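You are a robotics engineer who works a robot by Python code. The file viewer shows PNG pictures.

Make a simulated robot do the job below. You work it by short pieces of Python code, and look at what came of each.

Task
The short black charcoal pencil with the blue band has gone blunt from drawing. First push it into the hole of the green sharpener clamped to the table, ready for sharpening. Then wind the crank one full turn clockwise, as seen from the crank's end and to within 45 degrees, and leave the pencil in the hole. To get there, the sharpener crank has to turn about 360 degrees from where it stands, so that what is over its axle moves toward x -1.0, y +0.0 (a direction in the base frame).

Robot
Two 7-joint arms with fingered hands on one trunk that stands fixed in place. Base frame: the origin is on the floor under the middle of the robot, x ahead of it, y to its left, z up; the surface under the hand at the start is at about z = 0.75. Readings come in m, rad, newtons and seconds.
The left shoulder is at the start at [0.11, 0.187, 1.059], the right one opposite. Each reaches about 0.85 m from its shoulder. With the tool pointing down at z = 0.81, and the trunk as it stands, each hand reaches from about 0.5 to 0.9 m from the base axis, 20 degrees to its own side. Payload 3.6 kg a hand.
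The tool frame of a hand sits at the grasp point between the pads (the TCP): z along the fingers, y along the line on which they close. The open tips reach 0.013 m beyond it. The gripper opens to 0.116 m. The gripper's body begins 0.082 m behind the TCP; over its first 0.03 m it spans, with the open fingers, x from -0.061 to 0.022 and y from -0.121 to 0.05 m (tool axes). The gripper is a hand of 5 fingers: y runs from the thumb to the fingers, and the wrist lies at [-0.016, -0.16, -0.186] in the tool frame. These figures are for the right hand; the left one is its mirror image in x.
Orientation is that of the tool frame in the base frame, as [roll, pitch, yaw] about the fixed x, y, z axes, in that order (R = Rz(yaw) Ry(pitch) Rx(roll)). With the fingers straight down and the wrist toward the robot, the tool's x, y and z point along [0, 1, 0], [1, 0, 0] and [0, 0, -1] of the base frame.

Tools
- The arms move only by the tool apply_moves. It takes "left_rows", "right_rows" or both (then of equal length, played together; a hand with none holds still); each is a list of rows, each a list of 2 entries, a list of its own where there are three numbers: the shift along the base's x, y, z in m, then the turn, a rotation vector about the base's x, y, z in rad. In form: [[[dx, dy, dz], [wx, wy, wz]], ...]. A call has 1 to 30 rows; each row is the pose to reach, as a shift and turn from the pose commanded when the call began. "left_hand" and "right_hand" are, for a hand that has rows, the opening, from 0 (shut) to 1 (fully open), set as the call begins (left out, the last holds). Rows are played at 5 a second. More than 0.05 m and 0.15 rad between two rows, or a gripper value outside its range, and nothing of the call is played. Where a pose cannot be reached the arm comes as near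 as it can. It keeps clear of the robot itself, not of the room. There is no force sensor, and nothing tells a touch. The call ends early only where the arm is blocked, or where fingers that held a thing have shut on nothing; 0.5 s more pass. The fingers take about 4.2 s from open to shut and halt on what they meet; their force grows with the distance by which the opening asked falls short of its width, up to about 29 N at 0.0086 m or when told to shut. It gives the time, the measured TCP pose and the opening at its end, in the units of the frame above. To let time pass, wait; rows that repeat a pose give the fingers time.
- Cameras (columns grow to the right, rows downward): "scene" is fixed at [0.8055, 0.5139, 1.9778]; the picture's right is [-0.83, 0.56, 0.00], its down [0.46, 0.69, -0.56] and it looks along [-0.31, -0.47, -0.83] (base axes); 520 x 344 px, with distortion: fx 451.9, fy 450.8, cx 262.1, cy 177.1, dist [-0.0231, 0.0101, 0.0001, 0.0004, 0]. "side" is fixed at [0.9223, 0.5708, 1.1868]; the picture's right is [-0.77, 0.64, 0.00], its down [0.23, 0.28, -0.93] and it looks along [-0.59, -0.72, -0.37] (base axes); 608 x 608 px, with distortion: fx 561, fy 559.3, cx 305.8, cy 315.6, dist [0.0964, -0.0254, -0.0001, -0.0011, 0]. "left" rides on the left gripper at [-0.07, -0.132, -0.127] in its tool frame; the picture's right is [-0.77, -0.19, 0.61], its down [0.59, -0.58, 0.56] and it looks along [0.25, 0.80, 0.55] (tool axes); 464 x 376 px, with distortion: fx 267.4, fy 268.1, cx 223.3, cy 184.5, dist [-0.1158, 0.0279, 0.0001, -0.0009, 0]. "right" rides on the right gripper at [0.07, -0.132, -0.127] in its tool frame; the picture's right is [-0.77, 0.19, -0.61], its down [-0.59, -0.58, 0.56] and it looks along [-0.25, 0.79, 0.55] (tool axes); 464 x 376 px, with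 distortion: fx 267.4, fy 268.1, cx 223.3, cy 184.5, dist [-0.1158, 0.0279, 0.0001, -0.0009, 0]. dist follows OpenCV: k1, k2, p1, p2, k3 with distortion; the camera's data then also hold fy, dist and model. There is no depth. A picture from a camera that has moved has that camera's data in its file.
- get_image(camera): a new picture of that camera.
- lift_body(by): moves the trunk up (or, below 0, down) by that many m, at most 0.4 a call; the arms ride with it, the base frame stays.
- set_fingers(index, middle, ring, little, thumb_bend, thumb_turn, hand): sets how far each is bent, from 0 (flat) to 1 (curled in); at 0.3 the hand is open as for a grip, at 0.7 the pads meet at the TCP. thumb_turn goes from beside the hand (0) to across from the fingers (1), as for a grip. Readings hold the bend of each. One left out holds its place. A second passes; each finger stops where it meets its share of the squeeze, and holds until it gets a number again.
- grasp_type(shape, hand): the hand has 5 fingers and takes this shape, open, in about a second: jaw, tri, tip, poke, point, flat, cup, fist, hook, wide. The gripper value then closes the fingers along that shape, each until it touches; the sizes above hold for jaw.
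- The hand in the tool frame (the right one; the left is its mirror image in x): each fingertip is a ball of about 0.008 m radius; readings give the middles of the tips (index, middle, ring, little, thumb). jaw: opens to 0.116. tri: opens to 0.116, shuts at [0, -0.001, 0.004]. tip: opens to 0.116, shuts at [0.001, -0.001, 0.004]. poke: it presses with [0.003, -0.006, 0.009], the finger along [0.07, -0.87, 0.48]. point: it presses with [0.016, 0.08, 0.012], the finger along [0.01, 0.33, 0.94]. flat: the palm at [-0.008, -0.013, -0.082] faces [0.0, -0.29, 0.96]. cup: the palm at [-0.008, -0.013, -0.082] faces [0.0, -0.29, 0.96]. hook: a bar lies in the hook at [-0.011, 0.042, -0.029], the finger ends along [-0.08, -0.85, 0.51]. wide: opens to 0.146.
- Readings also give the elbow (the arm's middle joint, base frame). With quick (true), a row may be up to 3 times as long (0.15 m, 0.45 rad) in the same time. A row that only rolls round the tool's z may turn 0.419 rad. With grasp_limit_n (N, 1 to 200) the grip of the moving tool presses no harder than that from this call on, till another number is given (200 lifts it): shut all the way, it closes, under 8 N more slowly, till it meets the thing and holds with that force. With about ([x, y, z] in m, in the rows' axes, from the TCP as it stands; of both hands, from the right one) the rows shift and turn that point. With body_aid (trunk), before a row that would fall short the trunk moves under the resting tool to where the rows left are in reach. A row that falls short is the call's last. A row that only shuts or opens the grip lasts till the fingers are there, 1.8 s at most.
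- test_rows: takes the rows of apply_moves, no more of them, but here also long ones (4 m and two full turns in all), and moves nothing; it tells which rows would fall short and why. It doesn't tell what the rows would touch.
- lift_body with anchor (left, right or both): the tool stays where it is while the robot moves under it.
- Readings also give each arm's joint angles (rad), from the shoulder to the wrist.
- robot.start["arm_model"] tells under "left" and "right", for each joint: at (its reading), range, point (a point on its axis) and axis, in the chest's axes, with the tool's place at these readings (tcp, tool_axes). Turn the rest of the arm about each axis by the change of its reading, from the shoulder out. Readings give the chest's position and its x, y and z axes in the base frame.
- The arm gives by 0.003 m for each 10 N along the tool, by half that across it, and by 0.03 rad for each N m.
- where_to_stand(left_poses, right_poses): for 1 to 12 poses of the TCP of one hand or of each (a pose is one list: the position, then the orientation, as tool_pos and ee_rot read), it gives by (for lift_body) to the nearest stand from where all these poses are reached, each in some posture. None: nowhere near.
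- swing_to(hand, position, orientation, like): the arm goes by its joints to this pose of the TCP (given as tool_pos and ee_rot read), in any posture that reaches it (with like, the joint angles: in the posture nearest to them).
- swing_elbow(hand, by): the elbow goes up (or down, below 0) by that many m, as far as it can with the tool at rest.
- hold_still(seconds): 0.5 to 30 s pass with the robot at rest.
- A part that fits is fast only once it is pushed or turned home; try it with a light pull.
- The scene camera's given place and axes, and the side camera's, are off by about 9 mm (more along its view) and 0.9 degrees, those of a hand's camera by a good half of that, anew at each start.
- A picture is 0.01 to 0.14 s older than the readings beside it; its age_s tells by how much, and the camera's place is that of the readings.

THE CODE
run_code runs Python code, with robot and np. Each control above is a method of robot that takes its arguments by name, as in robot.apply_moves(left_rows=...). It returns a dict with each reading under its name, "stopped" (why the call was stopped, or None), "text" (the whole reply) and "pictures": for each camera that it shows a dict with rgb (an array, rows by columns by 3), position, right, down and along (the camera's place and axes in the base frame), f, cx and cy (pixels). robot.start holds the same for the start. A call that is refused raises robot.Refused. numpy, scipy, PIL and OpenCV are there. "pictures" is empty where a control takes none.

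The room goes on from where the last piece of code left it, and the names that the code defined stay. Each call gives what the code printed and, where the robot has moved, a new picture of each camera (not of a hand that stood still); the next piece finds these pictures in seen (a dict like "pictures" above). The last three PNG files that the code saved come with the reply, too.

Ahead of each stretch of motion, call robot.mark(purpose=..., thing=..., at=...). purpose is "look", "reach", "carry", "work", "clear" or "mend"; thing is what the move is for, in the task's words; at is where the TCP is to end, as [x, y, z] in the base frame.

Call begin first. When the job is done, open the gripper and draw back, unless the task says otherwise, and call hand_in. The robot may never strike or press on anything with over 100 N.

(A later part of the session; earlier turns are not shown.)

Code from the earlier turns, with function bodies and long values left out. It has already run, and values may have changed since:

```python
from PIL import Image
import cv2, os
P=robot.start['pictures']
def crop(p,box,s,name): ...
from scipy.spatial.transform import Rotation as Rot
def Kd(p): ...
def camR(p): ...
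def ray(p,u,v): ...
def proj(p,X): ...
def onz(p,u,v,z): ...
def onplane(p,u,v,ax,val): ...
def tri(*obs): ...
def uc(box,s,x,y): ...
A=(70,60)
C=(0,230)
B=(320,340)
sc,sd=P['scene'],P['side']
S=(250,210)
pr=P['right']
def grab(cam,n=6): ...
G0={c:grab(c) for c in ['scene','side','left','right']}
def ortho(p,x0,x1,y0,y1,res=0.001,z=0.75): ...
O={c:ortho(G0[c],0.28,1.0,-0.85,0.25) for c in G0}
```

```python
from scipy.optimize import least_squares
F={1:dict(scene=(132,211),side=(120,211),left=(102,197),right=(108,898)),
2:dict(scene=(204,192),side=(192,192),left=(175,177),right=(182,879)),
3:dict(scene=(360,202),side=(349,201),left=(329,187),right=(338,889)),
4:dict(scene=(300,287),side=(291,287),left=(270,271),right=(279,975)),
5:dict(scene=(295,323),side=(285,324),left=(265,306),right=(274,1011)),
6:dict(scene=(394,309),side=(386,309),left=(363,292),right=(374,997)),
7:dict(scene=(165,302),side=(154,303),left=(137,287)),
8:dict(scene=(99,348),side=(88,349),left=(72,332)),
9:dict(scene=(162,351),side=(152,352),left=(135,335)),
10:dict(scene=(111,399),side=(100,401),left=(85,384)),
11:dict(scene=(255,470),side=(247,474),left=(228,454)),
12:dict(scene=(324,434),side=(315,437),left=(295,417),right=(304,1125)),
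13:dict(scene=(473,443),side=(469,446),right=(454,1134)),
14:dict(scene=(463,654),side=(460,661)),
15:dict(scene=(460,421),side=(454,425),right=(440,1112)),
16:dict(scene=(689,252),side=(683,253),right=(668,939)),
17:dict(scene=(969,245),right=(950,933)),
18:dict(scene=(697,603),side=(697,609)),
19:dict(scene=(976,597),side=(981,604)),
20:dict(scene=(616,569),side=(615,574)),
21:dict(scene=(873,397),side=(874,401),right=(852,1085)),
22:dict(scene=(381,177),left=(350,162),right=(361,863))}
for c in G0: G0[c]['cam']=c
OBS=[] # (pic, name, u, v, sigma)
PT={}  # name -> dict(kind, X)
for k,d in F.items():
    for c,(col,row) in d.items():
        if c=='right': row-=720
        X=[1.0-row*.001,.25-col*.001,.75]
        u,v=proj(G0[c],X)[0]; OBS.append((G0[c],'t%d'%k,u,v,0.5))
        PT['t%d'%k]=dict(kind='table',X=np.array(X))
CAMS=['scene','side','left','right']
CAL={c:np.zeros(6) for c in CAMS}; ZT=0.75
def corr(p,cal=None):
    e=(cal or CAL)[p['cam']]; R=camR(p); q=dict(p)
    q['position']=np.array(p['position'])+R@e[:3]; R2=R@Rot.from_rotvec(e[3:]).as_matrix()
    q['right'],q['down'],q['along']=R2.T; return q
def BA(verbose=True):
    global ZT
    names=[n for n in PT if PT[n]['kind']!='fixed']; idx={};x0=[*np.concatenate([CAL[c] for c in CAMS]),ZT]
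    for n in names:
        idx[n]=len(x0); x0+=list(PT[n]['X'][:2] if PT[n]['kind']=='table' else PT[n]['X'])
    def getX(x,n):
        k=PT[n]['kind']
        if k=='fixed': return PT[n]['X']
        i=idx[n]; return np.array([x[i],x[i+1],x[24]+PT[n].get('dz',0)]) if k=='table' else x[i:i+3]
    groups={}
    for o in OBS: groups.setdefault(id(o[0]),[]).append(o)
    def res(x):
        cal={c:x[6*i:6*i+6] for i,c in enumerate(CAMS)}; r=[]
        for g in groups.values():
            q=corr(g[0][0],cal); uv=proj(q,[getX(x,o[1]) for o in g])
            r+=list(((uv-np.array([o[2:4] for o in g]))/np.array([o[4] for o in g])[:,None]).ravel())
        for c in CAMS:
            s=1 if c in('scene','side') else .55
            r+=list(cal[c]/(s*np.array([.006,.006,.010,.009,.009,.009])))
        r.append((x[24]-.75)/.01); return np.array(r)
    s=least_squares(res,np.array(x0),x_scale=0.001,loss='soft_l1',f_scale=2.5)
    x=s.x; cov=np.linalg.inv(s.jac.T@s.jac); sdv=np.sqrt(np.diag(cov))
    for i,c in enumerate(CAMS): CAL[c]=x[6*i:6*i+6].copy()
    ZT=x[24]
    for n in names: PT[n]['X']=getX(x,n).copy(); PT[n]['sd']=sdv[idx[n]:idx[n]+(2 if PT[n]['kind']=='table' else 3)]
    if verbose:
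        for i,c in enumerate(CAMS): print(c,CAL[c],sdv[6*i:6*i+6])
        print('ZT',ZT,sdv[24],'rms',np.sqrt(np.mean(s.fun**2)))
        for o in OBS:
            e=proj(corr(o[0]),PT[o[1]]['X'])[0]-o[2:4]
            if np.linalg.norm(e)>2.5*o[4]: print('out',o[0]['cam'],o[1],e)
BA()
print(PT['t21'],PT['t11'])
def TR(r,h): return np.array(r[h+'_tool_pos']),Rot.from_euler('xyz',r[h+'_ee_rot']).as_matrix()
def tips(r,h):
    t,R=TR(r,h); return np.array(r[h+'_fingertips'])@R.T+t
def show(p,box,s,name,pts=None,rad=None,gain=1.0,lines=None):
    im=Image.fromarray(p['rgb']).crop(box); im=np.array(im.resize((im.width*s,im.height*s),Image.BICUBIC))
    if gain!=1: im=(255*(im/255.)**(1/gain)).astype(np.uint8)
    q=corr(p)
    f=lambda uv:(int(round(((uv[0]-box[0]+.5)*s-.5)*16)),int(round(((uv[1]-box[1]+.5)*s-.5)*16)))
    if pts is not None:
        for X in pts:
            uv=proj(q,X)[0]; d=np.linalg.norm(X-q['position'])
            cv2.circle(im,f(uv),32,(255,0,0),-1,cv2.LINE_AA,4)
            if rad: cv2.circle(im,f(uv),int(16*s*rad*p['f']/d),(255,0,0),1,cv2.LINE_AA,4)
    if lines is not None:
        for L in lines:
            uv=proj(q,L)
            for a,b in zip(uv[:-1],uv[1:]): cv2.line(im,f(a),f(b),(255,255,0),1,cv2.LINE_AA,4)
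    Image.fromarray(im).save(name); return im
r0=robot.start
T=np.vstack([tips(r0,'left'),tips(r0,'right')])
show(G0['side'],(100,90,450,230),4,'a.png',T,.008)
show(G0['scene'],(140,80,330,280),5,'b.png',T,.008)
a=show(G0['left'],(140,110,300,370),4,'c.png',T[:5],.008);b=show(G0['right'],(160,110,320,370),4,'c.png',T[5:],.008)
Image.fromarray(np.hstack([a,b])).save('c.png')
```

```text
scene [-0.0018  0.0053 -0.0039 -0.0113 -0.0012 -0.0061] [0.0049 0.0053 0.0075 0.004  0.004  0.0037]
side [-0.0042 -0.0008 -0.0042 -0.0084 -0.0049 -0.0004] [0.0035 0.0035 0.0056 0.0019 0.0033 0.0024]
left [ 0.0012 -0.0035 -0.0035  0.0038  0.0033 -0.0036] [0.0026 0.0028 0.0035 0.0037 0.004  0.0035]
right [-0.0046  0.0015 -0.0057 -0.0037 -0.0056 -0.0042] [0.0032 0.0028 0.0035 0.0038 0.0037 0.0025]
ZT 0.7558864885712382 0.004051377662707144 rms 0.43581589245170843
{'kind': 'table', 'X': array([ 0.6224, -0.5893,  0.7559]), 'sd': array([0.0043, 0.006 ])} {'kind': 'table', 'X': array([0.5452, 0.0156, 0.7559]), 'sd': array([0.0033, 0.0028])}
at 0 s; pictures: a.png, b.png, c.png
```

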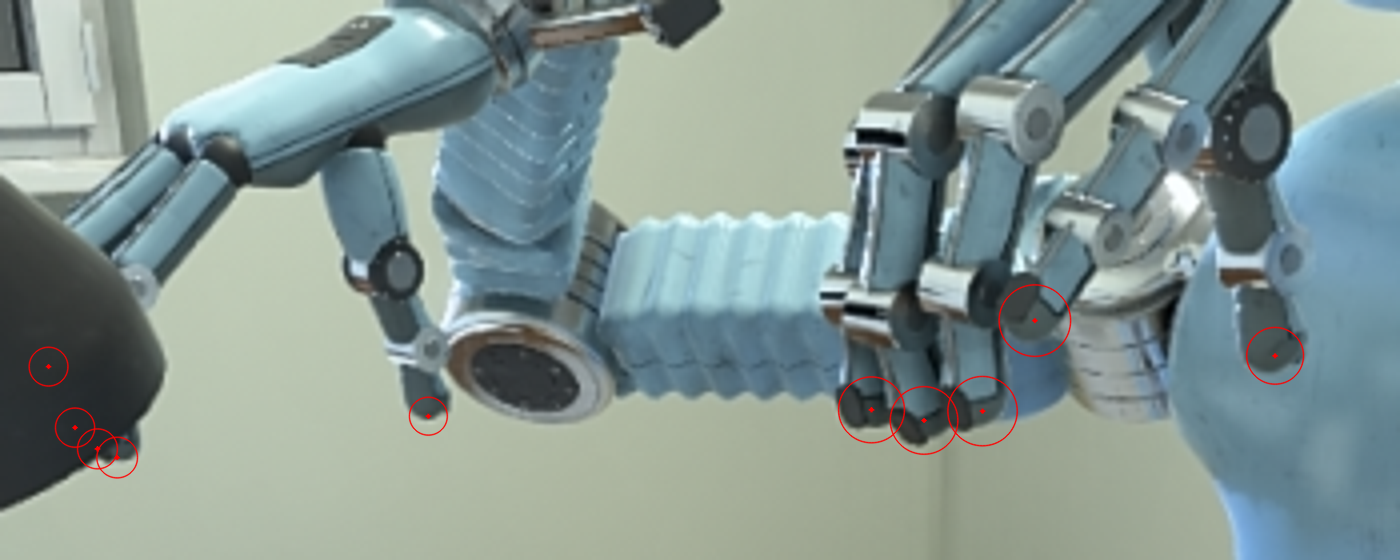

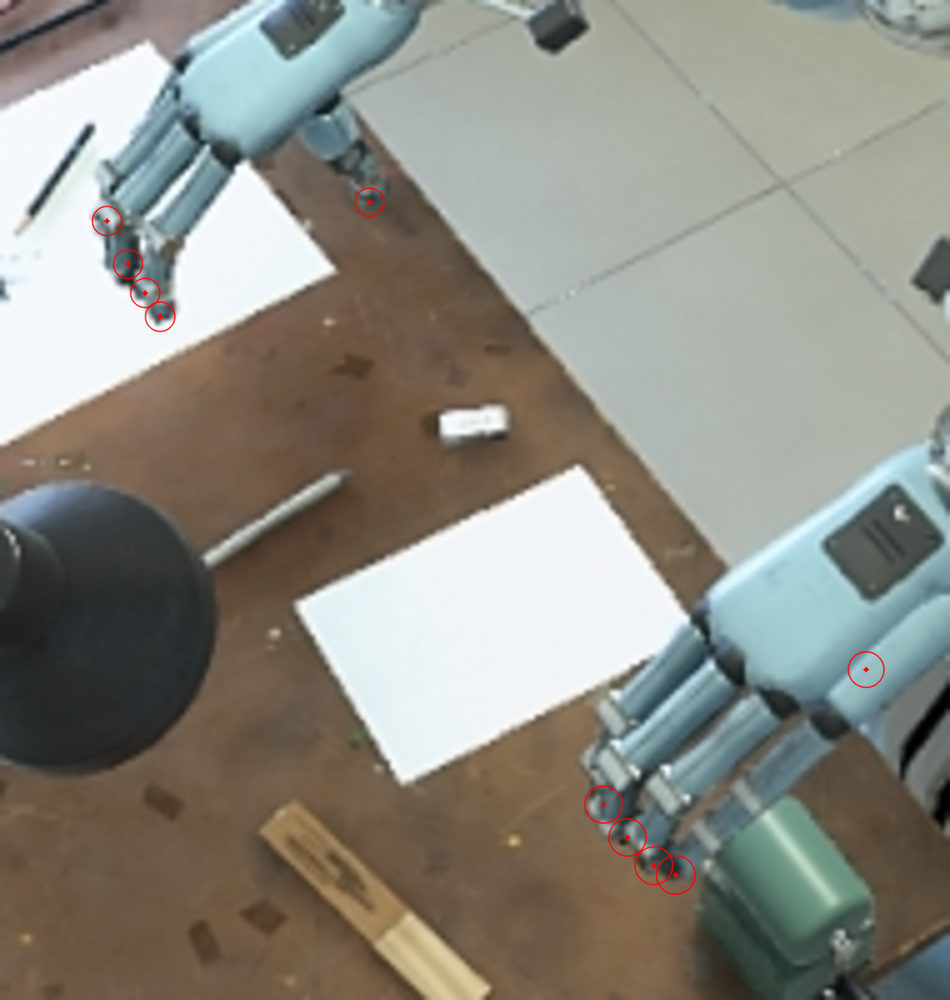

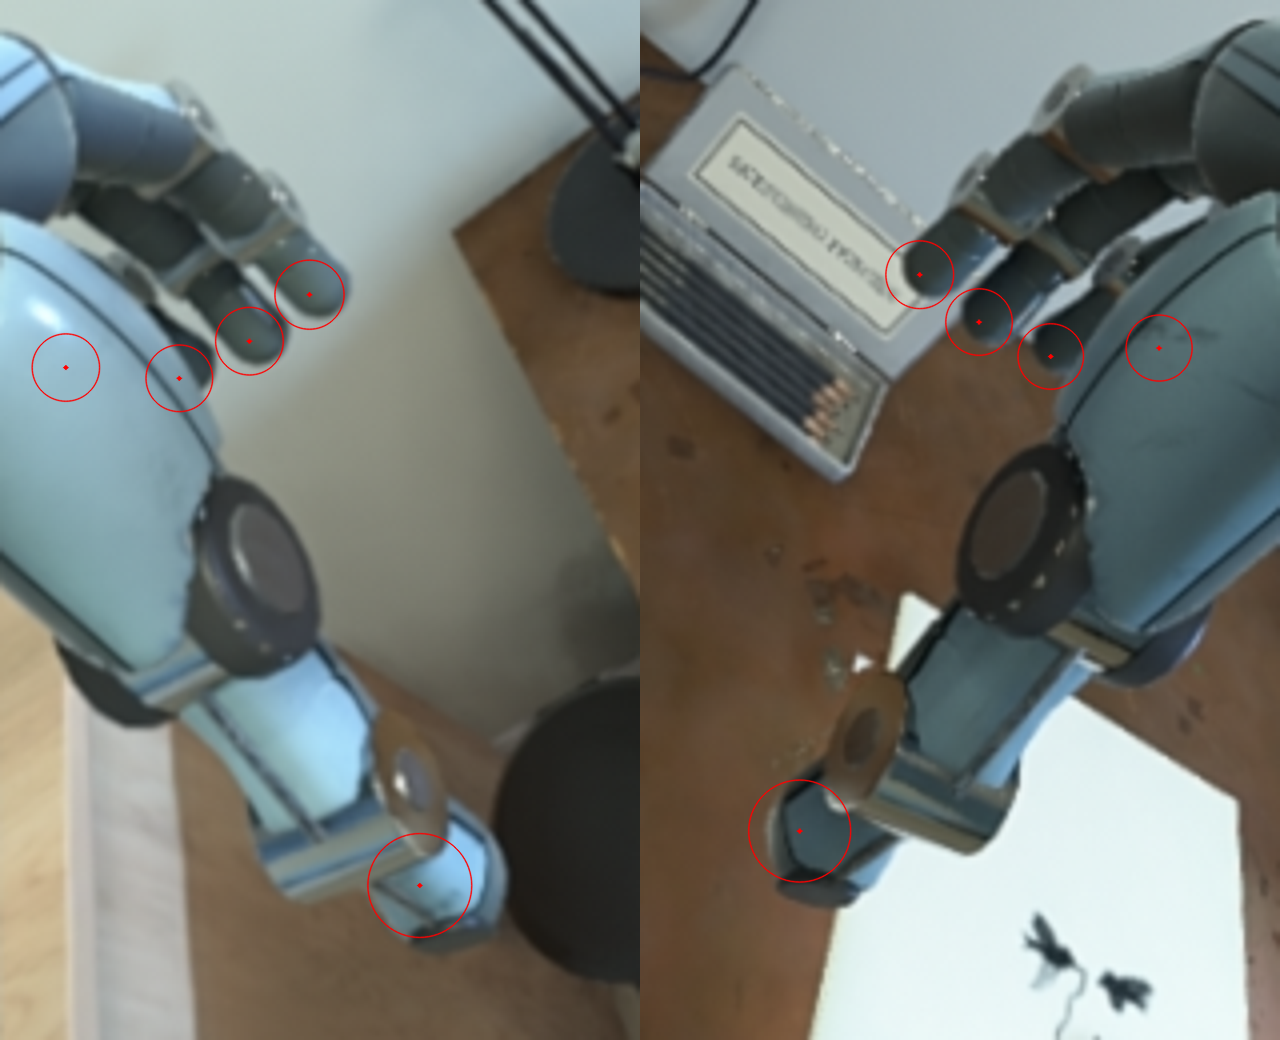

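```python
sc,sd=corr(G0['scene']),corr(G0['side'])
M={}
for n,a,c in [('tip',(512,470),(407,404)),('end',(620,315),(565,315)),('longend',(675,122),(652,218)),('longtip',(402,250),(300,291))]:
    a=uc(A,7,*a);c=uc(C,5,*c); M[n]=tri((sc,*a),(sd,*c))[0]
    print(n,tri((sc,*a),(sd,*c)),onz(sc,*a,ZT+.004))
for n,a,c in [('axle',(585,590),(597,365)),('knobend',(650,727),(695,582)),('knobroot',(585,660),(585,525)),('tablecorner',(872,492),(890,512)),('basecorner',(463,745),(437,750)),('boxtop',(470,650),(440,513))]:
    a=uc(S,10,*a);c=uc(B,6,*c)
    print(n,tri((sc,*a),(sd,*c)))
for n,c in [('base ++',(437,750)),('base +-',(157,578)),('base -+',(640,640)),('tc',(890,512))]:
    print(n,onz(sd,*uc(B,6,*c),ZT))
print('lamp rim centre',tri((sc,154,206),(sd,73,198)),'top',tri((sc,132,194),(sd,22,73)))
cur={h:TR(r0,h) for h in('left','right')}
def row(h,pos,R,frm=None):
    t,R0=frm or cur[h]; return [list(map(float,np.array(pos)-t)),list(map(float,Rot.from_matrix(R@R0.T).as_rotvec()))]
def Rdown(pencil_yaw,roll=0):
    return Rot.from_euler('xyz',[np.pi,0,pencil_yaw]).as_matrix()@Rot.from_rotvec([roll,0,0]).as_matrix()
d=np.radians
for roll in [0,15,30,45,-15,-30]:
    r=robot.test_rows(right_rows=[row('right',[.52,-.62,.85],Rdown(d(35))),row('right',[.52,-.62,.765],Rdown(d(35))),row('right',[.52,-.58,.85],Rdown(d(35))),row('right',[.44,-.03,.84],Rdown(d(90),d(roll))),row('right',[.44,.08,.84],Rdown(d(90),d(roll)))])
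    print(roll,Rdown(d(90),d(roll))[:,2],r['text'])
```

```text
tip (array([ 0.5926, -0.5667,  0.7593]), [0.0002, 0.0002]) [ 0.5929 -0.5663  0.7599]
end (array([ 0.5009, -0.6316,  0.7597]), [0.0001, 0.0001]) [ 0.5011 -0.6315  0.7599]
longend (array([ 0.4127, -0.7432,  0.76  ]), [0.0005, 0.0005]) [ 0.4131 -0.7437  0.7599]
longtip (array([ 0.5779, -0.7384,  0.7592]), [0.0013, 0.0013]) [ 0.5768 -0.7371  0.7599]
axle (array([0.4486, 0.2   , 0.8394]), [0.0014, 0.0014])
knobend (array([0.4471, 0.2293, 0.8026]), [0.0008, 0.0008])
knobroot (array([0.4511, 0.2048, 0.8049]), [0.0008, 0.0008])
tablecorner (array([0.3356, 0.1984, 0.7579]), [0.0009, 0.0009])
basecorner (array([0.4799, 0.1938, 0.7575]), [0.0004, 0.0004])
boxtop (array([0.4764, 0.1872, 0.8093]), [0.0001, 0.0001])
base ++ [0.4786 0.1921 0.7559]
base +- [0.4811 0.111  0.7559]
base -+ [0.416  0.1937 0.7559]
tc [0.3323 0.1974 0.7559]
lamp rim centre (array([ 0.7312, -0.052 ,  1.0782]), [0.0017, 0.0017]) top (array([ 0.7653, -0.0269,  1.196 ]), [0.0, 0.0])
0 [ 0. -0. -1.] right hand would fall short: row 4, 5 (row 4: joint 4 at its end (1 is at the shoulder); short by 0.273 m and 0.471 rad; another posture of the arm reaches the last pose; with body_aid the robot looks for a place from which the rows are in reach)
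right fingertips at the last pose, as now bent (base frame): [[0.505, 0.089, 0.837], [0.505, 0.07, 0.837], [0.505, 0.052, 0.842], [0.505, 0.036, 0.862], [0.372, 0.08, 0.838]]
15 [-0.2588  0.     -0.9659] right hand would fall short: row 4 (row 4: joint 4, 6 at its end (1 is at the shoulder); short by 0.174 m and 0.314 rad; another posture of the arm reaches the last pose; with body_aid the robot looks for a place from which the rows are in reach)
right fingertips at the last pose, as now bent (base frame): [[0.502, 0.089, 0.82], [0.502, 0.07, 0.82], [0.503, 0.052, 0.825], [0.508, 0.036, 0.844], [0.374, 0.08, 0.856]]
30 [-0.5    0.    -0.866] every row is in reach
right fingertips at the last pose, as now bent (base frame): [[0.494, 0.089, 0.805], [0.494, 0.07, 0.805], [0.496, 0.052, 0.809], [0.507, 0.036, 0.826], [0.379, 0.08, 0.872]]
45 [-0.7071  0.     -0.7071] every row is in reach
right fingertips at the last pose, as now bent (base frame): [[0.482, 0.089, 0.792], [0.482, 0.07, 0.792], [0.486, 0.052, 0.795], [0.5, 0.036, 0.81], [0.389, 0.08, 0.887]]
-15 [ 0.2588 -0.     -0.9659] right hand would fall short: row 4, 5 (row 4: joint 4 at its end (1 is at the shoulder); short by 0.312 m and 0.559 rad; another posture of the arm reaches the last pose; with body_aid the robot looks for a place from which the rows are in reach)
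right fingertips at the last pose, as now bent (base frame): [[0.504, 0.089, 0.854], [0.504, 0.07, 0.854], [0.503, 0.052, 0.859], [0.498, 0.036, 0.879], [0.376, 0.08, 0.821]]
-30 [ 0.5   -0.    -0.866] right hand would fall short: row 4, 5 (row 4: joint 4 at its end (1 is at the shoulder); short by 0.331 m and 0.663 rad; another posture of the arm reaches the last pose; with body_aid the robot looks for a place from which the rows are in reach)
right fingertips at the last pose, as now bent (base frame): [[0.499, 0.089, 0.871], [0.499, 0.07, 0.871], [0.497, 0.052, 0.875], [0.487, 0.036, 0.893], [0.383, 0.08, 0.805]]
at 0 s; pictures: scene, side
```

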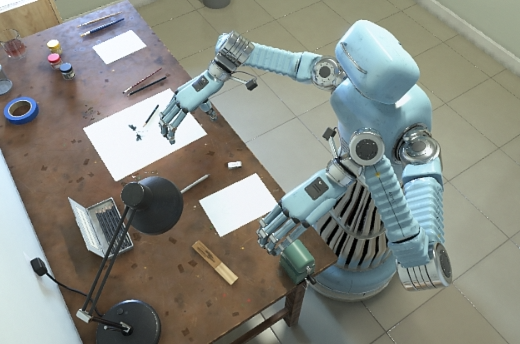

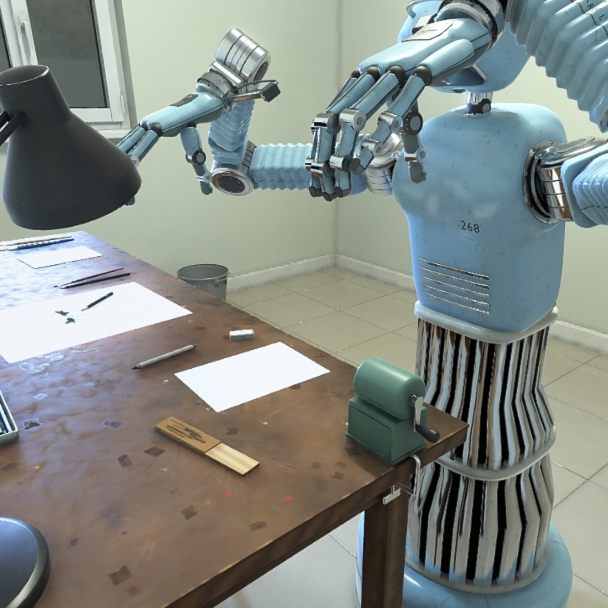

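```python
AM=r0['arm_model']
def FK(h,q,chest=None):
    m=AM[h]; cp,ca=chest or (np.array(r0['chest position']),np.array(r0['chest axes']).T)
    R=np.eye(3);t=np.zeros(3);pts=[]
    for i in range(7):
        a=np.array(m['axis'][i]);a/=np.linalg.norm(a);p=np.array(m['point'][i])
        pts.append(ca@(R@p+t)+cp)
        Ri=Rot.from_rotvec(a*(q[i]-m['at'][i])).as_matrix()
        t=R@(p-Ri@p)+t;R=R@Ri
    return ca@(R@np.array(m['tcp'])+t)+cp, ca@R@np.array(m['tool_axes']).T, np.array(pts)
print(FK('right',r0['right_joint angles'])[:2])
def IK(h,pos,R,q0,chest=None,w=0.002):
    rg=np.array(AM[h]['range']);mid=rg.mean(1);hw=(rg[:,1]-rg[:,0])/2
    def f(q):
        t,Rq,_=FK(h,q,chest); return np.r_[t-pos,0.3*Rot.from_matrix(Rq@R.T).as_rotvec(),w*((q-mid)/hw)**3]
    s=least_squares(f,np.clip(q0,rg[:,0]+1e-3,rg[:,1]-1e-3),bounds=(rg[:,0],rg[:,1]))
    return s.x,np.linalg.norm(s.fun[:6]),np.min(hw-abs(s.x-mid)),FK(h,s.x,chest)[2][3]
q=IK('right',np.array([.52,-.62,.765]),Rdown(d(35)),r0['right_joint angles']);print('pick',q)
for roll in [15,30,40,50,60]:
    for y in [-.03,.08]:
        print(roll,y,IK('right',np.array([.448,y,.84]),Rdown(d(90),d(roll)),q[0]))
def Rcr(spin=0,yaw=0):
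    R=np.array([[0,0,-1],[1,0,0],[0,-1,0.]]).T
    return R@Rot.from_rotvec([0,0,spin]).as_matrix()@Rot.from_rotvec([yaw,0,0]).as_matrix()
for spin in [0,-30,-60,-90]:
    R=Rcr(d(spin)); print(spin,R[:,1],IK('left',np.array([.448,.225,.805]),R,r0['left_joint angles']))
    rows=[row('left',[.448,.30,.83],R),row('left',[.448,.225,.805],R)]+[row('left',[.448+.036*np.sin(a),.225,.84-.036*np.cos(a)],R) for a in np.linspace(0,2*np.pi,9)[1:]]
    print(robot.test_rows(left_rows=rows)['text'])
```

```text
(array([ 0.5336, -0.2421,  1.0365]), array([[ 0.0007,  1.    , -0.0017],
       [ 1.    , -0.0006, -0.0016],
       [-0.0016, -0.0017, -1.    ]]))
pick (array([ 0.2235,  1.5775, -0.2882,  1.6212,  0.6704, -1.0099,  1.4702]), np.float64(1.4806940234648134e-06), np.float64(0.8920444534705652), array([ 0.1382, -0.5017,  1.0361]))
15 -0.03 (array([ 1.9497,  0.9682, -1.5929,  2.4101,  1.0839, -1.4256,  1.9514]), np.float64(3.2355152715772283e-05), np.float64(0.10313254061196009), array([ 0.3797, -0.3185,  1.1519]))
15 0.08 (array([ 2.0855,  0.5897, -1.6147,  2.1414,  1.1943, -1.42  ,  2.0713]), np.float64(1.2504686778725128e-05), np.float64(0.37183810695780206), array([ 0.4063, -0.1976,  1.1676]))
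30 -0.03 (array([ 1.9306,  0.9934, -1.5357,  2.203 ,  1.4111, -1.3304,  1.6603]), np.float64(1.2391883760986517e-05), np.float64(0.31031769055160785), array([ 0.3764, -0.3263,  1.1498]))
30 0.08 (array([ 2.0352,  0.6363, -1.5551,  1.9567,  1.471 , -1.3334,  1.777 ]), np.float64(4.754784084036561e-06), np.float64(0.556542062879674), array([ 0.4081, -0.2155,  1.1574]))
40 -0.03 (array([ 1.9132,  0.9731, -1.524 ,  2.0444,  1.6137, -1.3311,  1.4736]), np.float64(4.945324126018263e-06), np.float64(0.4689072834209056), array([ 0.3802, -0.3221,  1.1443]))
40 0.08 (array([ 1.9952,  0.6317, -1.5282,  1.8071,  1.6532, -1.3378,  1.5842]), np.float64(3.3015036229900886e-06), np.float64(0.6693509477387731), array([ 0.4112, -0.2173,  1.1457]))
50 -0.03 (array([ 1.8889,  0.9303, -1.5215,  1.8737,  1.7937, -1.3767,  1.3038]), np.float64(3.559777534355725e-06), np.float64(0.6304240838266768), array([ 0.3873, -0.3125,  1.1352]))
50 0.08 (array([ 1.95  ,  0.6022, -1.5062,  1.6392,  1.8175, -1.3887,  1.4074]), np.float64(4.3874099568602744e-06), np.float64(0.618473969242942), array([ 0.4153, -0.2123,  1.1301]))
60 -0.03 (array([ 1.8607,  0.8695, -1.5279,  1.6924,  1.9492, -1.4559,  1.1551]), np.float64(5.53664163491543e-06), np.float64(0.5511943206754608), array([ 0.3962, -0.2981,  1.1229]))
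60 0.08 (array([ 1.9045,  0.5507, -1.4916,  1.4532,  1.9599, -1.4749,  1.2512]), np.float64(6.364367288461698e-06), np.float64(0.5322785281949296), array([ 0.4193, -0.2009,  1.1121]))
0 [1. 0. 0.] (array([-0.0809,  0.3256,  0.4749,  1.9118,  1.9005, -1.0763,  0.2155]), np.float64(2.636289292747164e-06), np.float64(0.601508890300223), array([0.02  , 0.3056, 0.7607]))
every row is in reach
left fingertips at the last pose, as now bent (base frame): [[0.513, 0.22, 0.812], [0.513, 0.22, 0.793], [0.513, 0.225, 0.775], [0.513, 0.245, 0.759], [0.38, 0.221, 0.804]]
-30 [ 0.866  0.    -0.5  ] (array([-0.1379,  0.6673,  0.3778,  2.0777,  1.6712, -1.0095,  0.9934]), np.float64(5.109508680374046e-06), np.float64(0.4356028842348434), array([0.0177, 0.3946, 0.8157]))
every row is in reach
left fingertips at the last pose, as now bent (base frame): [[0.509, 0.22, 0.778], [0.499, 0.22, 0.762], [0.49, 0.225, 0.746], [0.482, 0.245, 0.732], [0.389, 0.221, 0.837]]
-60 [ 0.5    0.    -0.866] (array([-0.0529,  1.1244,  0.2102,  2.0415,  1.7847, -1.0606,  1.5531]), np.float64(4.229553175515053e-06), np.float64(0.47175752203289445), array([0.0729, 0.4773, 0.9148]))
every row is in reach
left fingertips at the last pose, as now bent (base frame): [[0.488, 0.22, 0.751], [0.472, 0.22, 0.741], [0.456, 0.225, 0.732], [0.442, 0.245, 0.724], [0.414, 0.221, 0.862]]
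-90 [ 0.  0. -1.] (array([ 0.3267,  1.3972, -0.1964,  1.8331,  2.0745, -1.2729,  1.8305]), np.float64(3.893923881484232e-06), np.float64(0.6801358962496729), array([0.1552, 0.4938, 0.9864]))
every row is in reach
left fingertips at the last pose, as now bent (base frame): [[0.456, 0.22, 0.738], [0.437, 0.22, 0.738], [0.419, 0.225, 0.738], [0.403, 0.245, 0.738], [0.447, 0.221, 0.871]]
at 0 s; pictures: scene, side
```

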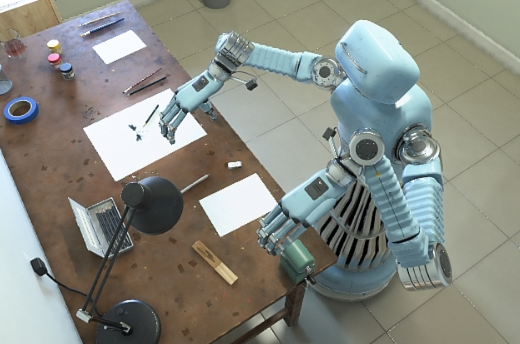

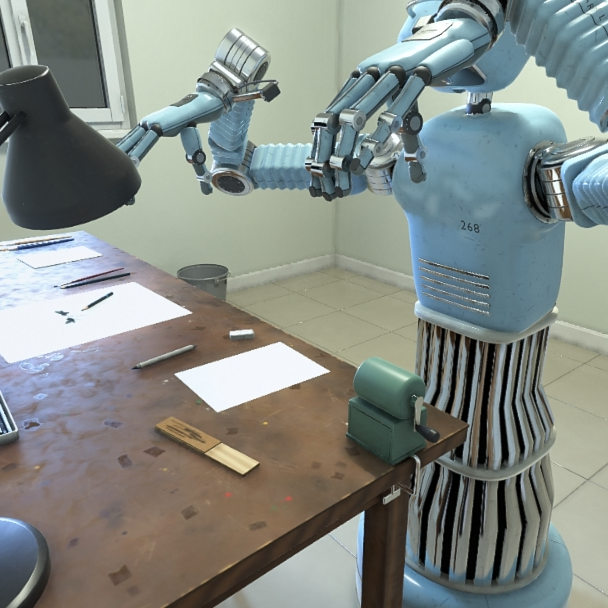

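```python
from scipy.interpolate import CubicSpline, PchipInterpolator
from scipy.spatial.transform import Slerp
CMD={h:[np.array(r0[h+'_tool_pos']),Rdown(np.pi/2)] for h in('left','right')}
LOG=[]
def path(h,wps,n=None,v=0.035,w=0.11,ease=True):
    # wps: list of (pos,R); smooth path through them from the commanded pose
    ps=np.array([CMD[h][0]]+[np.array(p,float) for p,_ in wps]); Rs=Rot.from_matrix(np.array([CMD[h][1]]+[R for _,R in wps]))
    seg=np.maximum(np.maximum(np.linalg.norm(np.diff(ps,axis=0),axis=1)/v,(Rs[1:]*Rs[:-1].inv()).magnitude()/w),1e-3)
    s=np.r_[0,np.cumsum(seg)]
    n=n or int(np.ceil(s[-1]*1.15))+1
    u=np.arange(1,n+1)/n
    if ease: u=0.5*u+0.5*(u*u*(3-2*u))
    u=np.clip(u*s[-1],0,s[-1])
    return list(zip(PchipInterpolator(s,ps)(u),Slerp(s,Rs)(u).as_matrix()))
def rows_of(h,poses): return [row(h,p,R,CMD[h]) for p,R in poses]
def go(left=None,right=None,test=False,**kw):
    a={}
    if left: a['left_rows']=rows_of('left',left)
    if right: a['right_rows']=rows_of('right',right)
    if test: print(robot.test_rows(**a)['text']); return
    global last
    r=robot.apply_moves(**a,**kw); last=r
    for h,ps in(('left',left),('right',right)):
        if ps:
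            CMD[h]=[np.array(ps[-1][0]),np.array(ps[-1][1])]
            t,R=TR(r,h); print(h,'cmd',CMD[h][0],'meas',t,'err',t-CMD[h][0],Rot.from_matrix(R@CMD[h][1].T).as_rotvec(),'open',r[h+'_opening'],'\n tips',r[h+'_fingertips'],'bend',r[h+'_bend'],'\n q',r[h+'_joint angles'],'elbow',r[h+'_elbow'])
    print('stopped',r['stopped'],'t',r['t'],'chest',r['chest position']); LOG.append((r,{h:[x.copy() for x in CMD[h]] for h in CMD})); return r
pd_=M['tip']-M['end'];pd_[2]=0;pyaw=np.arctan2(pd_[1],pd_[0]);pd_/=np.linalg.norm(pd_)
gp=M['end']+0.025*pd_;print(gp,np.degrees(pyaw))
pre=np.array([gp[0],gp[1],0.84])
ps=path('right',[([0.53,-0.50,0.95],Rdown(d(52))),(pre,Rdown(pyaw))]);print(len(ps))
go(right=ps,test=True)
robot.mark(purpose='reach',thing='short black charcoal pencil with the blue band',at=[float(gp[0]),float(gp[1]),0.768])
r=robot.grasp_type(shape='tri',hand='right');print(r['text'])
r=go(right=ps,right_hand=0.35)
print(r['pictures'].keys())
```

```text
[ 0.5213 -0.6171  0.7597] 35.273907920832265
16
every row is in reach
right fingertips at the last pose, as now bent (base frame): [[0.566, -0.666, 0.837], [0.551, -0.677, 0.837], [0.536, -0.688, 0.842], [0.523, -0.697, 0.862], [0.482, -0.563, 0.838]]
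t: 0.9
left_tool_pos: [0.5122, 0.1728, 1.1026]
left_ee_rot: [3.14, 0.0, 1.57]
left_opening: 0.1159
left_shape: jaw
left_bend: [0.3, 0.3, 0.3, 0.3, 0.3, 0.98]
left_fingertips: [[-0.0091, 0.0666, 0.0046], [0.0094, 0.0665, 0.0046], [0.0279, 0.0656, 0.0002], [0.0439, 0.0661, -0.021], [-0.0001, -0.0671, 0.004]]
left_joint angles: [1.52, 1.169, -0.276, 2.166, 1.258, -2.009, 1.051]
left_elbow: [0.333, 0.4027, 1.0978]
right_tool_pos: [0.5346, -0.2413, 1.0352]
right_ee_rot: [3.14, -0.001, 1.57]
right_opening: 0.1067
right_shape: tri
right_bend: [0.3, 0.3, 0.93, 0.92, 0.36, 0.98]
right_fingertips: [[0.0107, 0.0659, 0.0047], [-0.0094, 0.0657, 0.0049], [-0.0276, -0.0261, -0.047], [-0.0381, -0.0289, -0.0516], [0.0009, -0.0668, 0.0049]]
right_joint angles: [1.073, 1.272, -0.037, 2.196, 1.171, -1.798, 0.846]
right_elbow: [0.2756, -0.4507, 1.0326]
trunk travel left (down, up): [-0.242, 0.52]
chest position: [0.0665, 0.0003, 1.0497]
chest axes: [[0.9751, 0.0001, -0.2218], [-0.0001, 1.0, 0.0001], [0.2218, 0.0, 0.9751]]
right cmd [ 0.5213 -0.6171  0.84  ] meas [ 0.5195 -0.6184  0.8419] err [-0.0018 -0.0013  0.0019] [-0.0024  0.0044  0.0044] open 0.0418 
 tips [[0.0092, 0.0279, 0.0041], [-0.0101, 0.0291, 0.0042], [-0.0259, -0.0272, -0.0514], [-0.0369, -0.0288, -0.0605], [-0.0003, -0.0287, 0.0049]] bend [0.56, 0.56, 0.95, 0.96, 0.55, 1.0] 
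 q [0.237, 1.19, 0.342, 1.686, 0.513, -1.435, 0.916] elbow [0.1386, -0.4825, 0.9367]
stopped None t 4.6 chest [0.0666, 0.0001, 1.0493]
dict_keys([])
at 5 s; pictures: scene, right, side
```

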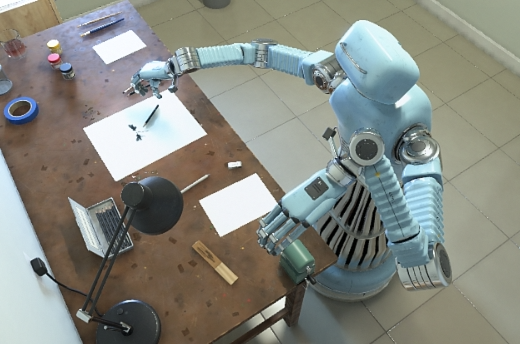

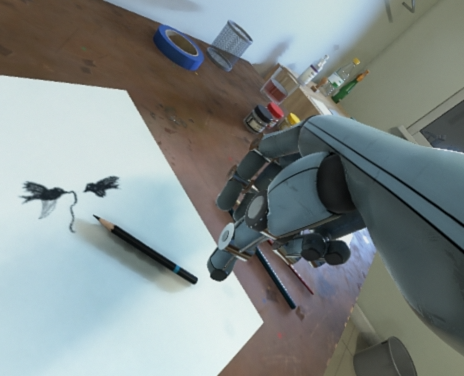

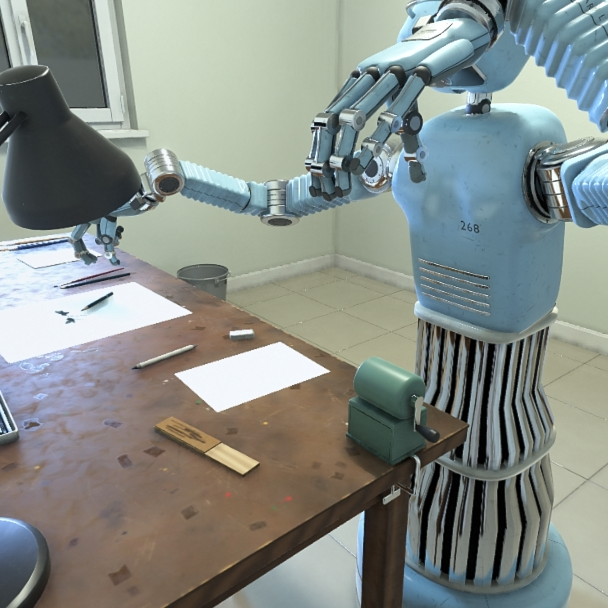

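```python
def grabs(cams,n=4):
    G={}
    for c in cams: G[c]=grab(c,n);G[c]['cam']=c
    return G
G1=grabs(['scene','side','right']); r1=robot.get_image(camera='right'); print(r1['text'])
for r_,G in((r0,G0),(last,G1)):
    t,R=TR(r_,'right');print((G['right']['position']-t)@R, (R.T@camR(G['right'])).T.ravel(), FK('right',r_['right_joint angles'])[0]-t)
T=tips(last,'right')
show(G1['right'],(0,150,280,340),5,'a.png',[M['tip'],M['end'],PT['t21']['X'],PT['t19']['X'],*T[[0,1,4]]])
show(G1['side'],(40,200,160,330),8,'b.png',[M['tip'],M['end'],*T[[0,1,4]]])
ims=[ortho(corr(p),0.40,0.80,-0.76,-0.50,res=0.0005,z=ZT) for p in (G0['right'],G1['right'],G1['scene'])]
Image.fromarray(np.hstack(ims)).save('c.png')
```

```text
taken
[ 0.0679 -0.1317 -0.1298] [-0.7678  0.1884 -0.6124 -0.591  -0.5774  0.5633 -0.2474  0.7944  0.5547] [-0.001  -0.0007  0.0013]
[ 0.0696 -0.1309 -0.1275] [-0.77    0.1862 -0.6103 -0.5887 -0.5763  0.5669 -0.2462  0.7958  0.5533] [-0.0018  0.0008  0.    ]
at 5 s; pictures: a.png, b.png, c.png
```

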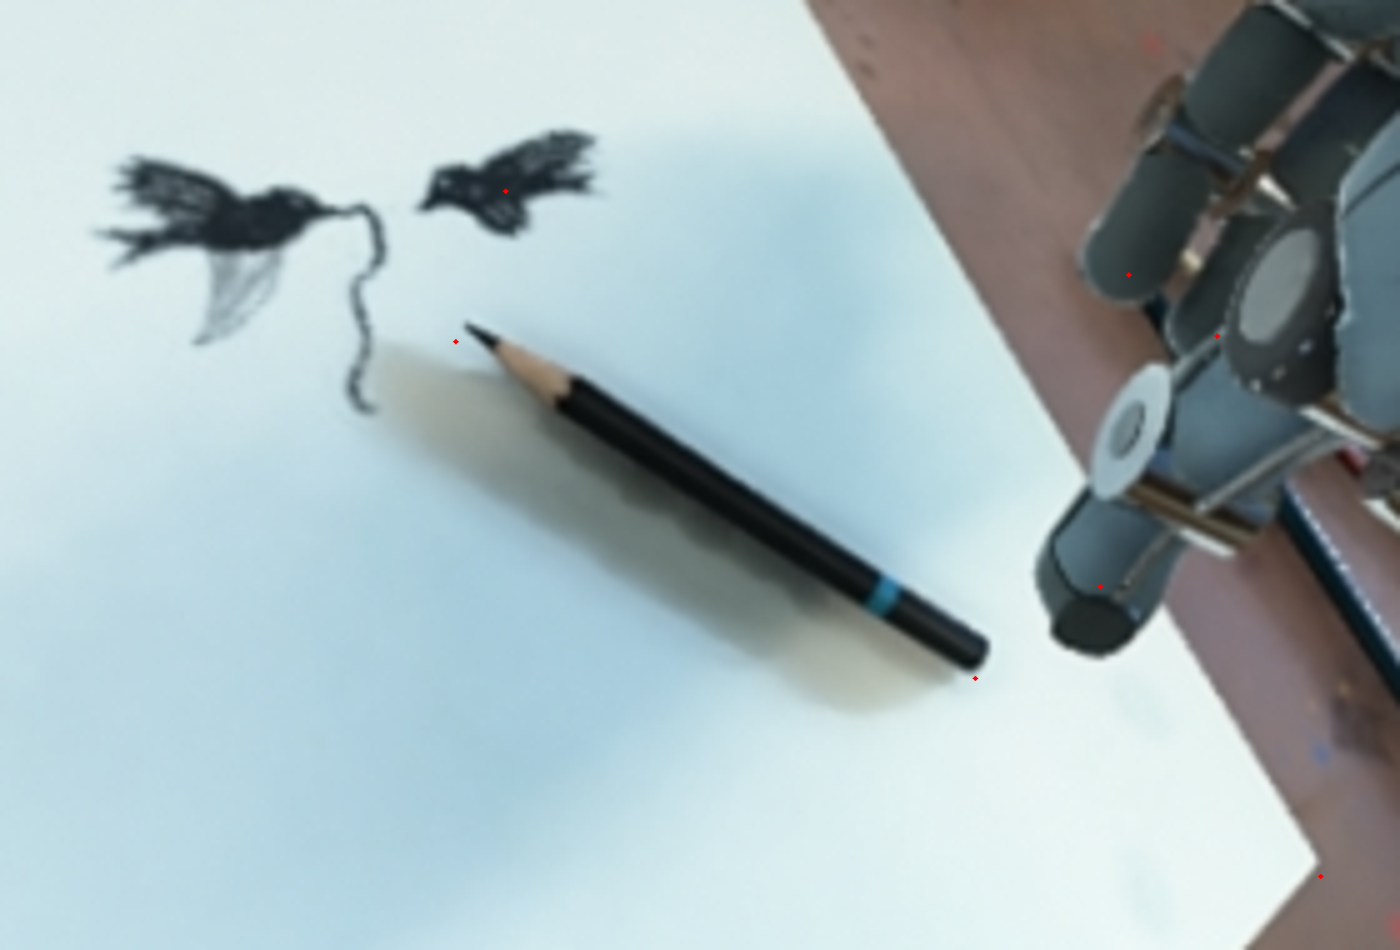

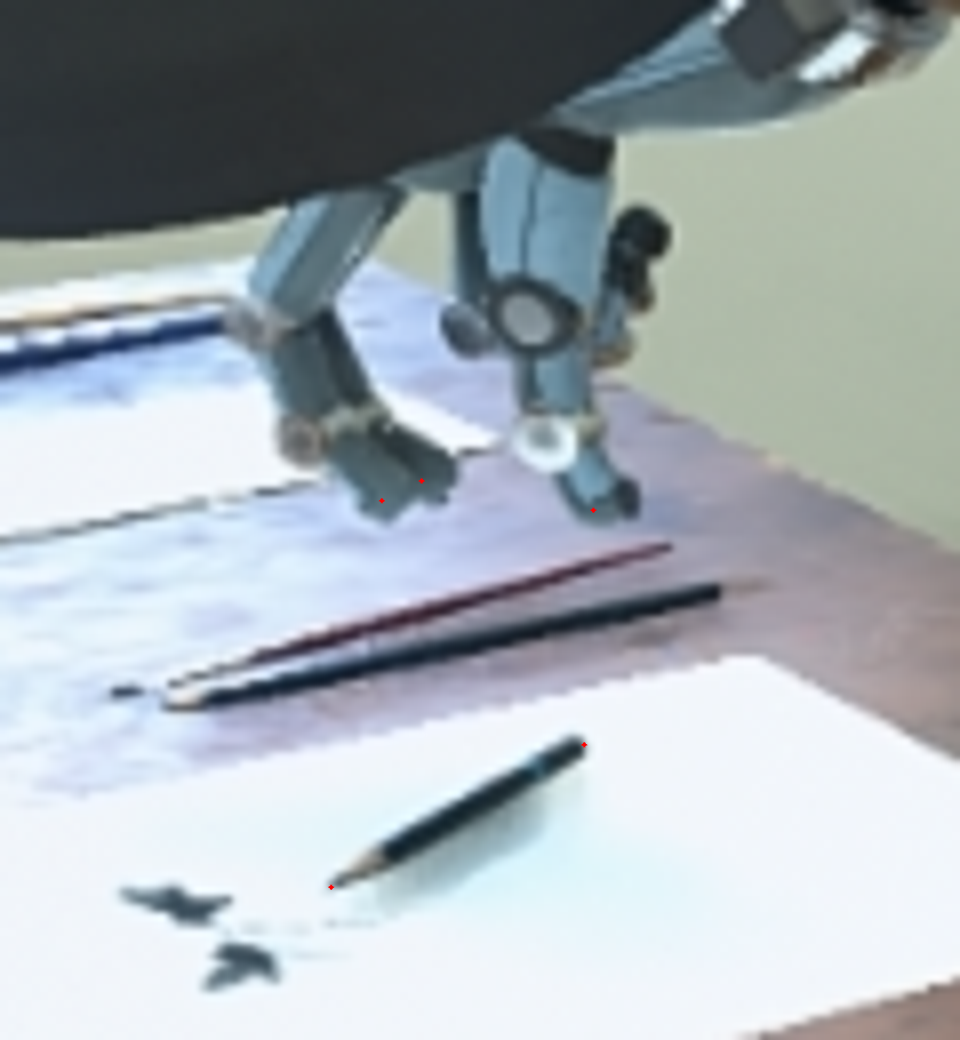

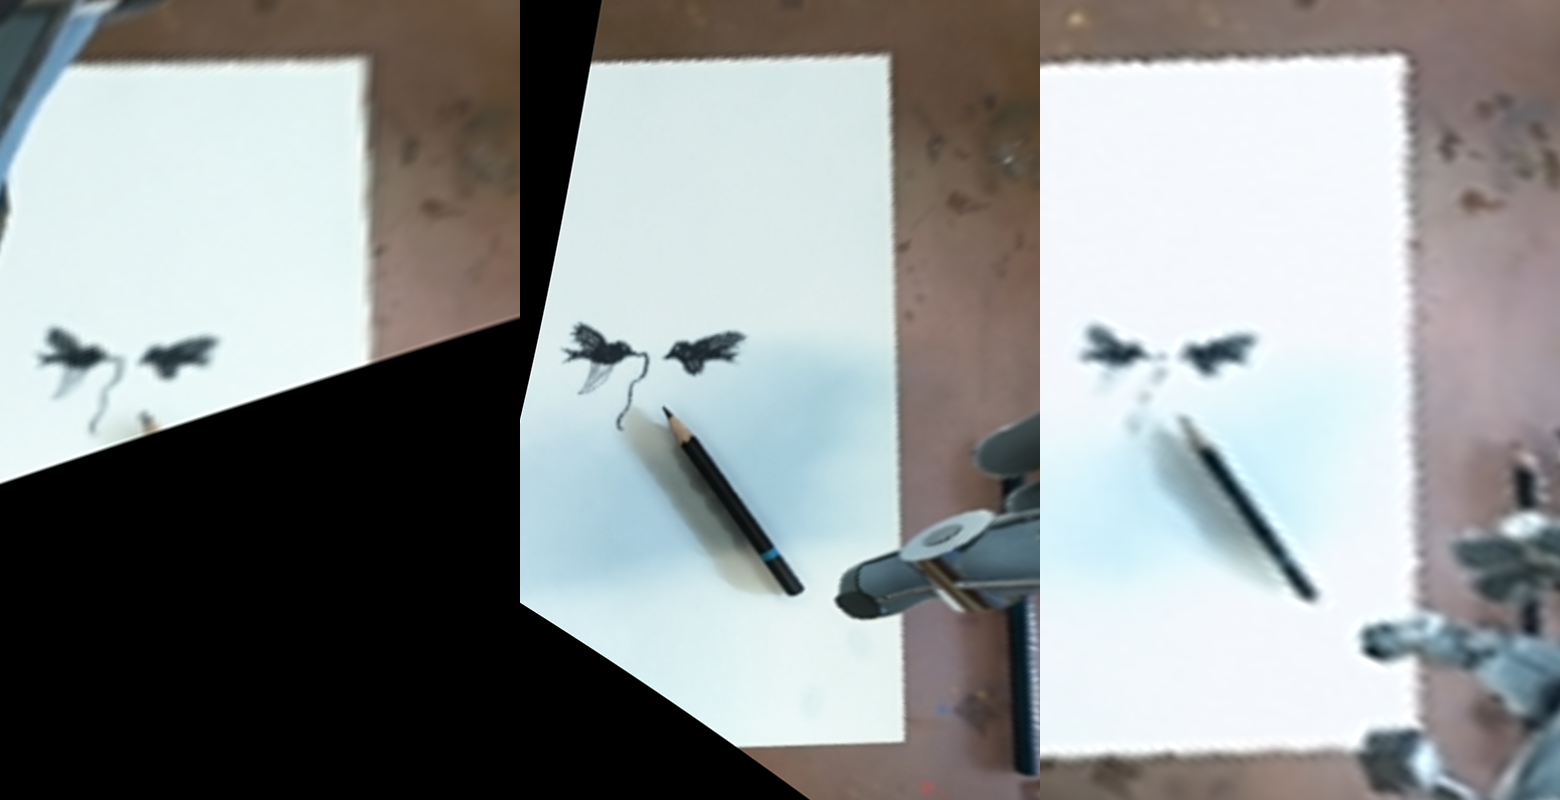

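```python
MNT={'right':(np.array([.07,-.132,-.127]),np.array([[-0.769,0.1873,-0.6113],[-0.5899,-0.5768,0.5651],[-0.2468,0.7951,0.554]]).T)}
u_,s_,v_=np.linalg.svd(MNT['right'][1]);MNT['right']=(MNT['right'][0],u_@v_)
Rm=MNT['right'][1].copy();Rl=np.diag([-1,1,1])@Rm;Rl[:,0]*=-1
MNT['left']=(np.array([-.07,-.132,-.127]),Rl)
OFF={'right':np.array([-.0011,-.0012,.0017]),'left':np.zeros(3)}
def chest(r): return (np.array(r['chest position']),np.array(r['chest axes']).T)
def fuse(p,r,h,cmd=None,verbose=True):
    if 'raw' not in p: p['raw']=(np.array(p['position']),camR(p))
    t,R=TR(r,h); Rc=p['raw'][1]@MNT[h][1].T
    tf,Rf,_=FK(h,r[h+'_joint angles'],chest(r))
    Rm=Rot.from_matrix(np.array([R,Rc,Rf])).mean([1,1,.5]).as_matrix()
    tc=p['raw'][0]-Rm@MNT[h][0]
    ts=[t,tc,tf];w=[1,1,.5]
    if cmd is not None: ts.append(cmd+OFF[h]);w.append(1)
    tm=np.average(ts,0,w)
    if verbose: print('fuse',h,np.array(ts),'->',tm,[Rot.from_matrix(x@Rm.T).as_rotvec() for x in(R,Rc,Rf)])
    p['tcp']=tm;p['R']=Rm;p['position']=tm+Rm@MNT[h][0];p['right'],p['down'],p['along']=(Rm@MNT[h][1]).T
fuse(G0['right'],r0,'right',np.array(r0['right_tool_pos']));fuse(G0['left'],r0,'left');fuse(G1['right'],last,'right',CMD['right'][0])
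r1=last
def add(name,p,uv,sig=.5,kind=None,X=None,**k):
    OBS.append((p,name,uv[0],uv[1],sig))
    if name not in PT: PT[name]=dict(kind=kind or 'table',X=np.array(X) if X is not None else onz(corr(p),*uv,ZT),**k)
U=lambda x,y:uc((0,150),5,x,y)
V=lambda x,y:uc((40,200),8,x,y)
W=lambda x,y:uc((180,240),6,x,y)
add('t19',G1['right'],U(1319,861));add('t21',G1['right'],U(505,183),1.0);add('t17',G1['right'],(125.5,90),.7)
add('worm',G1['right'],U(366,409));add('worm',G0['right'],W(509,779))
add('wormtop',G1['right'],U(368,212));add('wormtop',G0['right'],W(545,676))
add('ptip',G1['right'],U(466,324),dz=.004);add('ptip',G0['right'],W(565,773));add('ptip',G1['side'],V(328,888),.7)
add('pband',G1['right'],U(884,596),dz=.004);add('pband',G1['side'],V(537,766))
add('pend',G1['right'],U(977,656),dz=.004);add('pend',G1['side'],V(578,743));add('pend',G0['scene'],uc(A,7,619,317))
add('pcone',G1['right'],U(565,390),dz=.004);add('pcone',G1['side'],V(383,856));add('pcone',G0['scene'],uc(A,7,532,443))
T1=np.array(r1['right_fingertips'])@G1['right']['R'].T+G1['right']['tcp']
BA()
for n in('ptip','pcone','pband','pend'):print(n,PT[n])
print(np.linalg.norm(PT['ptip']['X']-PT['pend']['X']))
show(G1['right'],(160,130,300,300),6,'a.png',T1[[0,1,4]],.008)
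show(G1['side'],(40,200,160,330),8,'b.png',T1[[0,1,4]],.008)
show(G1['scene'],(110,45,200,135),10,'c.png',T1[[0,1,4]],.008)
```

```text
fuse right [[ 0.5346 -0.2414  1.0352]
 [ 0.5347 -0.2436  1.038 ]
 [ 0.5336 -0.2421  1.0365]
 [ 0.5335 -0.2426  1.0369]] -> [ 0.5342 -0.2425  1.0367] [array([ 0.0012, -0.0012, -0.0002]), array([-0.0005,  0.0002,  0.0002]), array([-0.0014,  0.0021, -0.    ])]
fuse left [[0.5122 0.1727 1.1025]
 [0.5131 0.1734 1.1007]
 [0.5114 0.1729 1.1013]] -> [0.5124 0.173  1.1016] [array([-0.0002, -0.0015, -0.0015]), array([-0.    ,  0.0009,  0.0012]), array([0.0004, 0.001 , 0.0007])]
fuse right [[ 0.5195 -0.6184  0.8419]
 [ 0.5199 -0.6195  0.8424]
 [ 0.5178 -0.6176  0.8414]
 [ 0.5202 -0.6183  0.8417]] -> [ 0.5196 -0.6186  0.8419] [array([0.    , 0.0011, 0.0006]), array([-0.0001, -0.001 ,  0.0002]), array([ 0.0003, -0.0002, -0.0015])]
scene [-0.0024  0.0058 -0.0077 -0.0102 -0.0006 -0.0061] [0.0047 0.0051 0.0062 0.0034 0.0033 0.0034]
side [-0.004  -0.0006 -0.0062 -0.0086 -0.0048 -0.0006] [0.0032 0.0032 0.0049 0.0017 0.0027 0.0023]
left [ 0.0016 -0.0028 -0.0039  0.0026  0.0033 -0.0041] [0.0026 0.0024 0.0026 0.0036 0.0039 0.0031]
right [-0.0022  0.0034 -0.0066 -0.003  -0.0045 -0.0041] [0.0022 0.0021 0.0019 0.0028 0.0032 0.0021]
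ZT 0.7542203602489518 0.003250346736867368 rms 0.44544733660325664
ptip {'kind': 'table', 'X': array([ 0.5924, -0.5703,  0.7582]), 'dz': 0.004, 'sd': array([0.0019, 0.0019])}
pcone {'kind': 'table', 'X': array([ 0.5757, -0.5821,  0.7582]), 'dz': 0.004, 'sd': array([0.0019, 0.002 ])}
pband {'kind': 'table', 'X': array([ 0.5188, -0.6232,  0.7582]), 'dz': 0.004, 'sd': array([0.0017, 0.0022])}
pend {'kind': 'table', 'X': array([ 0.5008, -0.636 ,  0.7582]), 'dz': 0.004, 'sd': array([0.0016, 0.0023])}
0.11269885068617097
at 5 s; pictures: a.png, b.png, c.png
```

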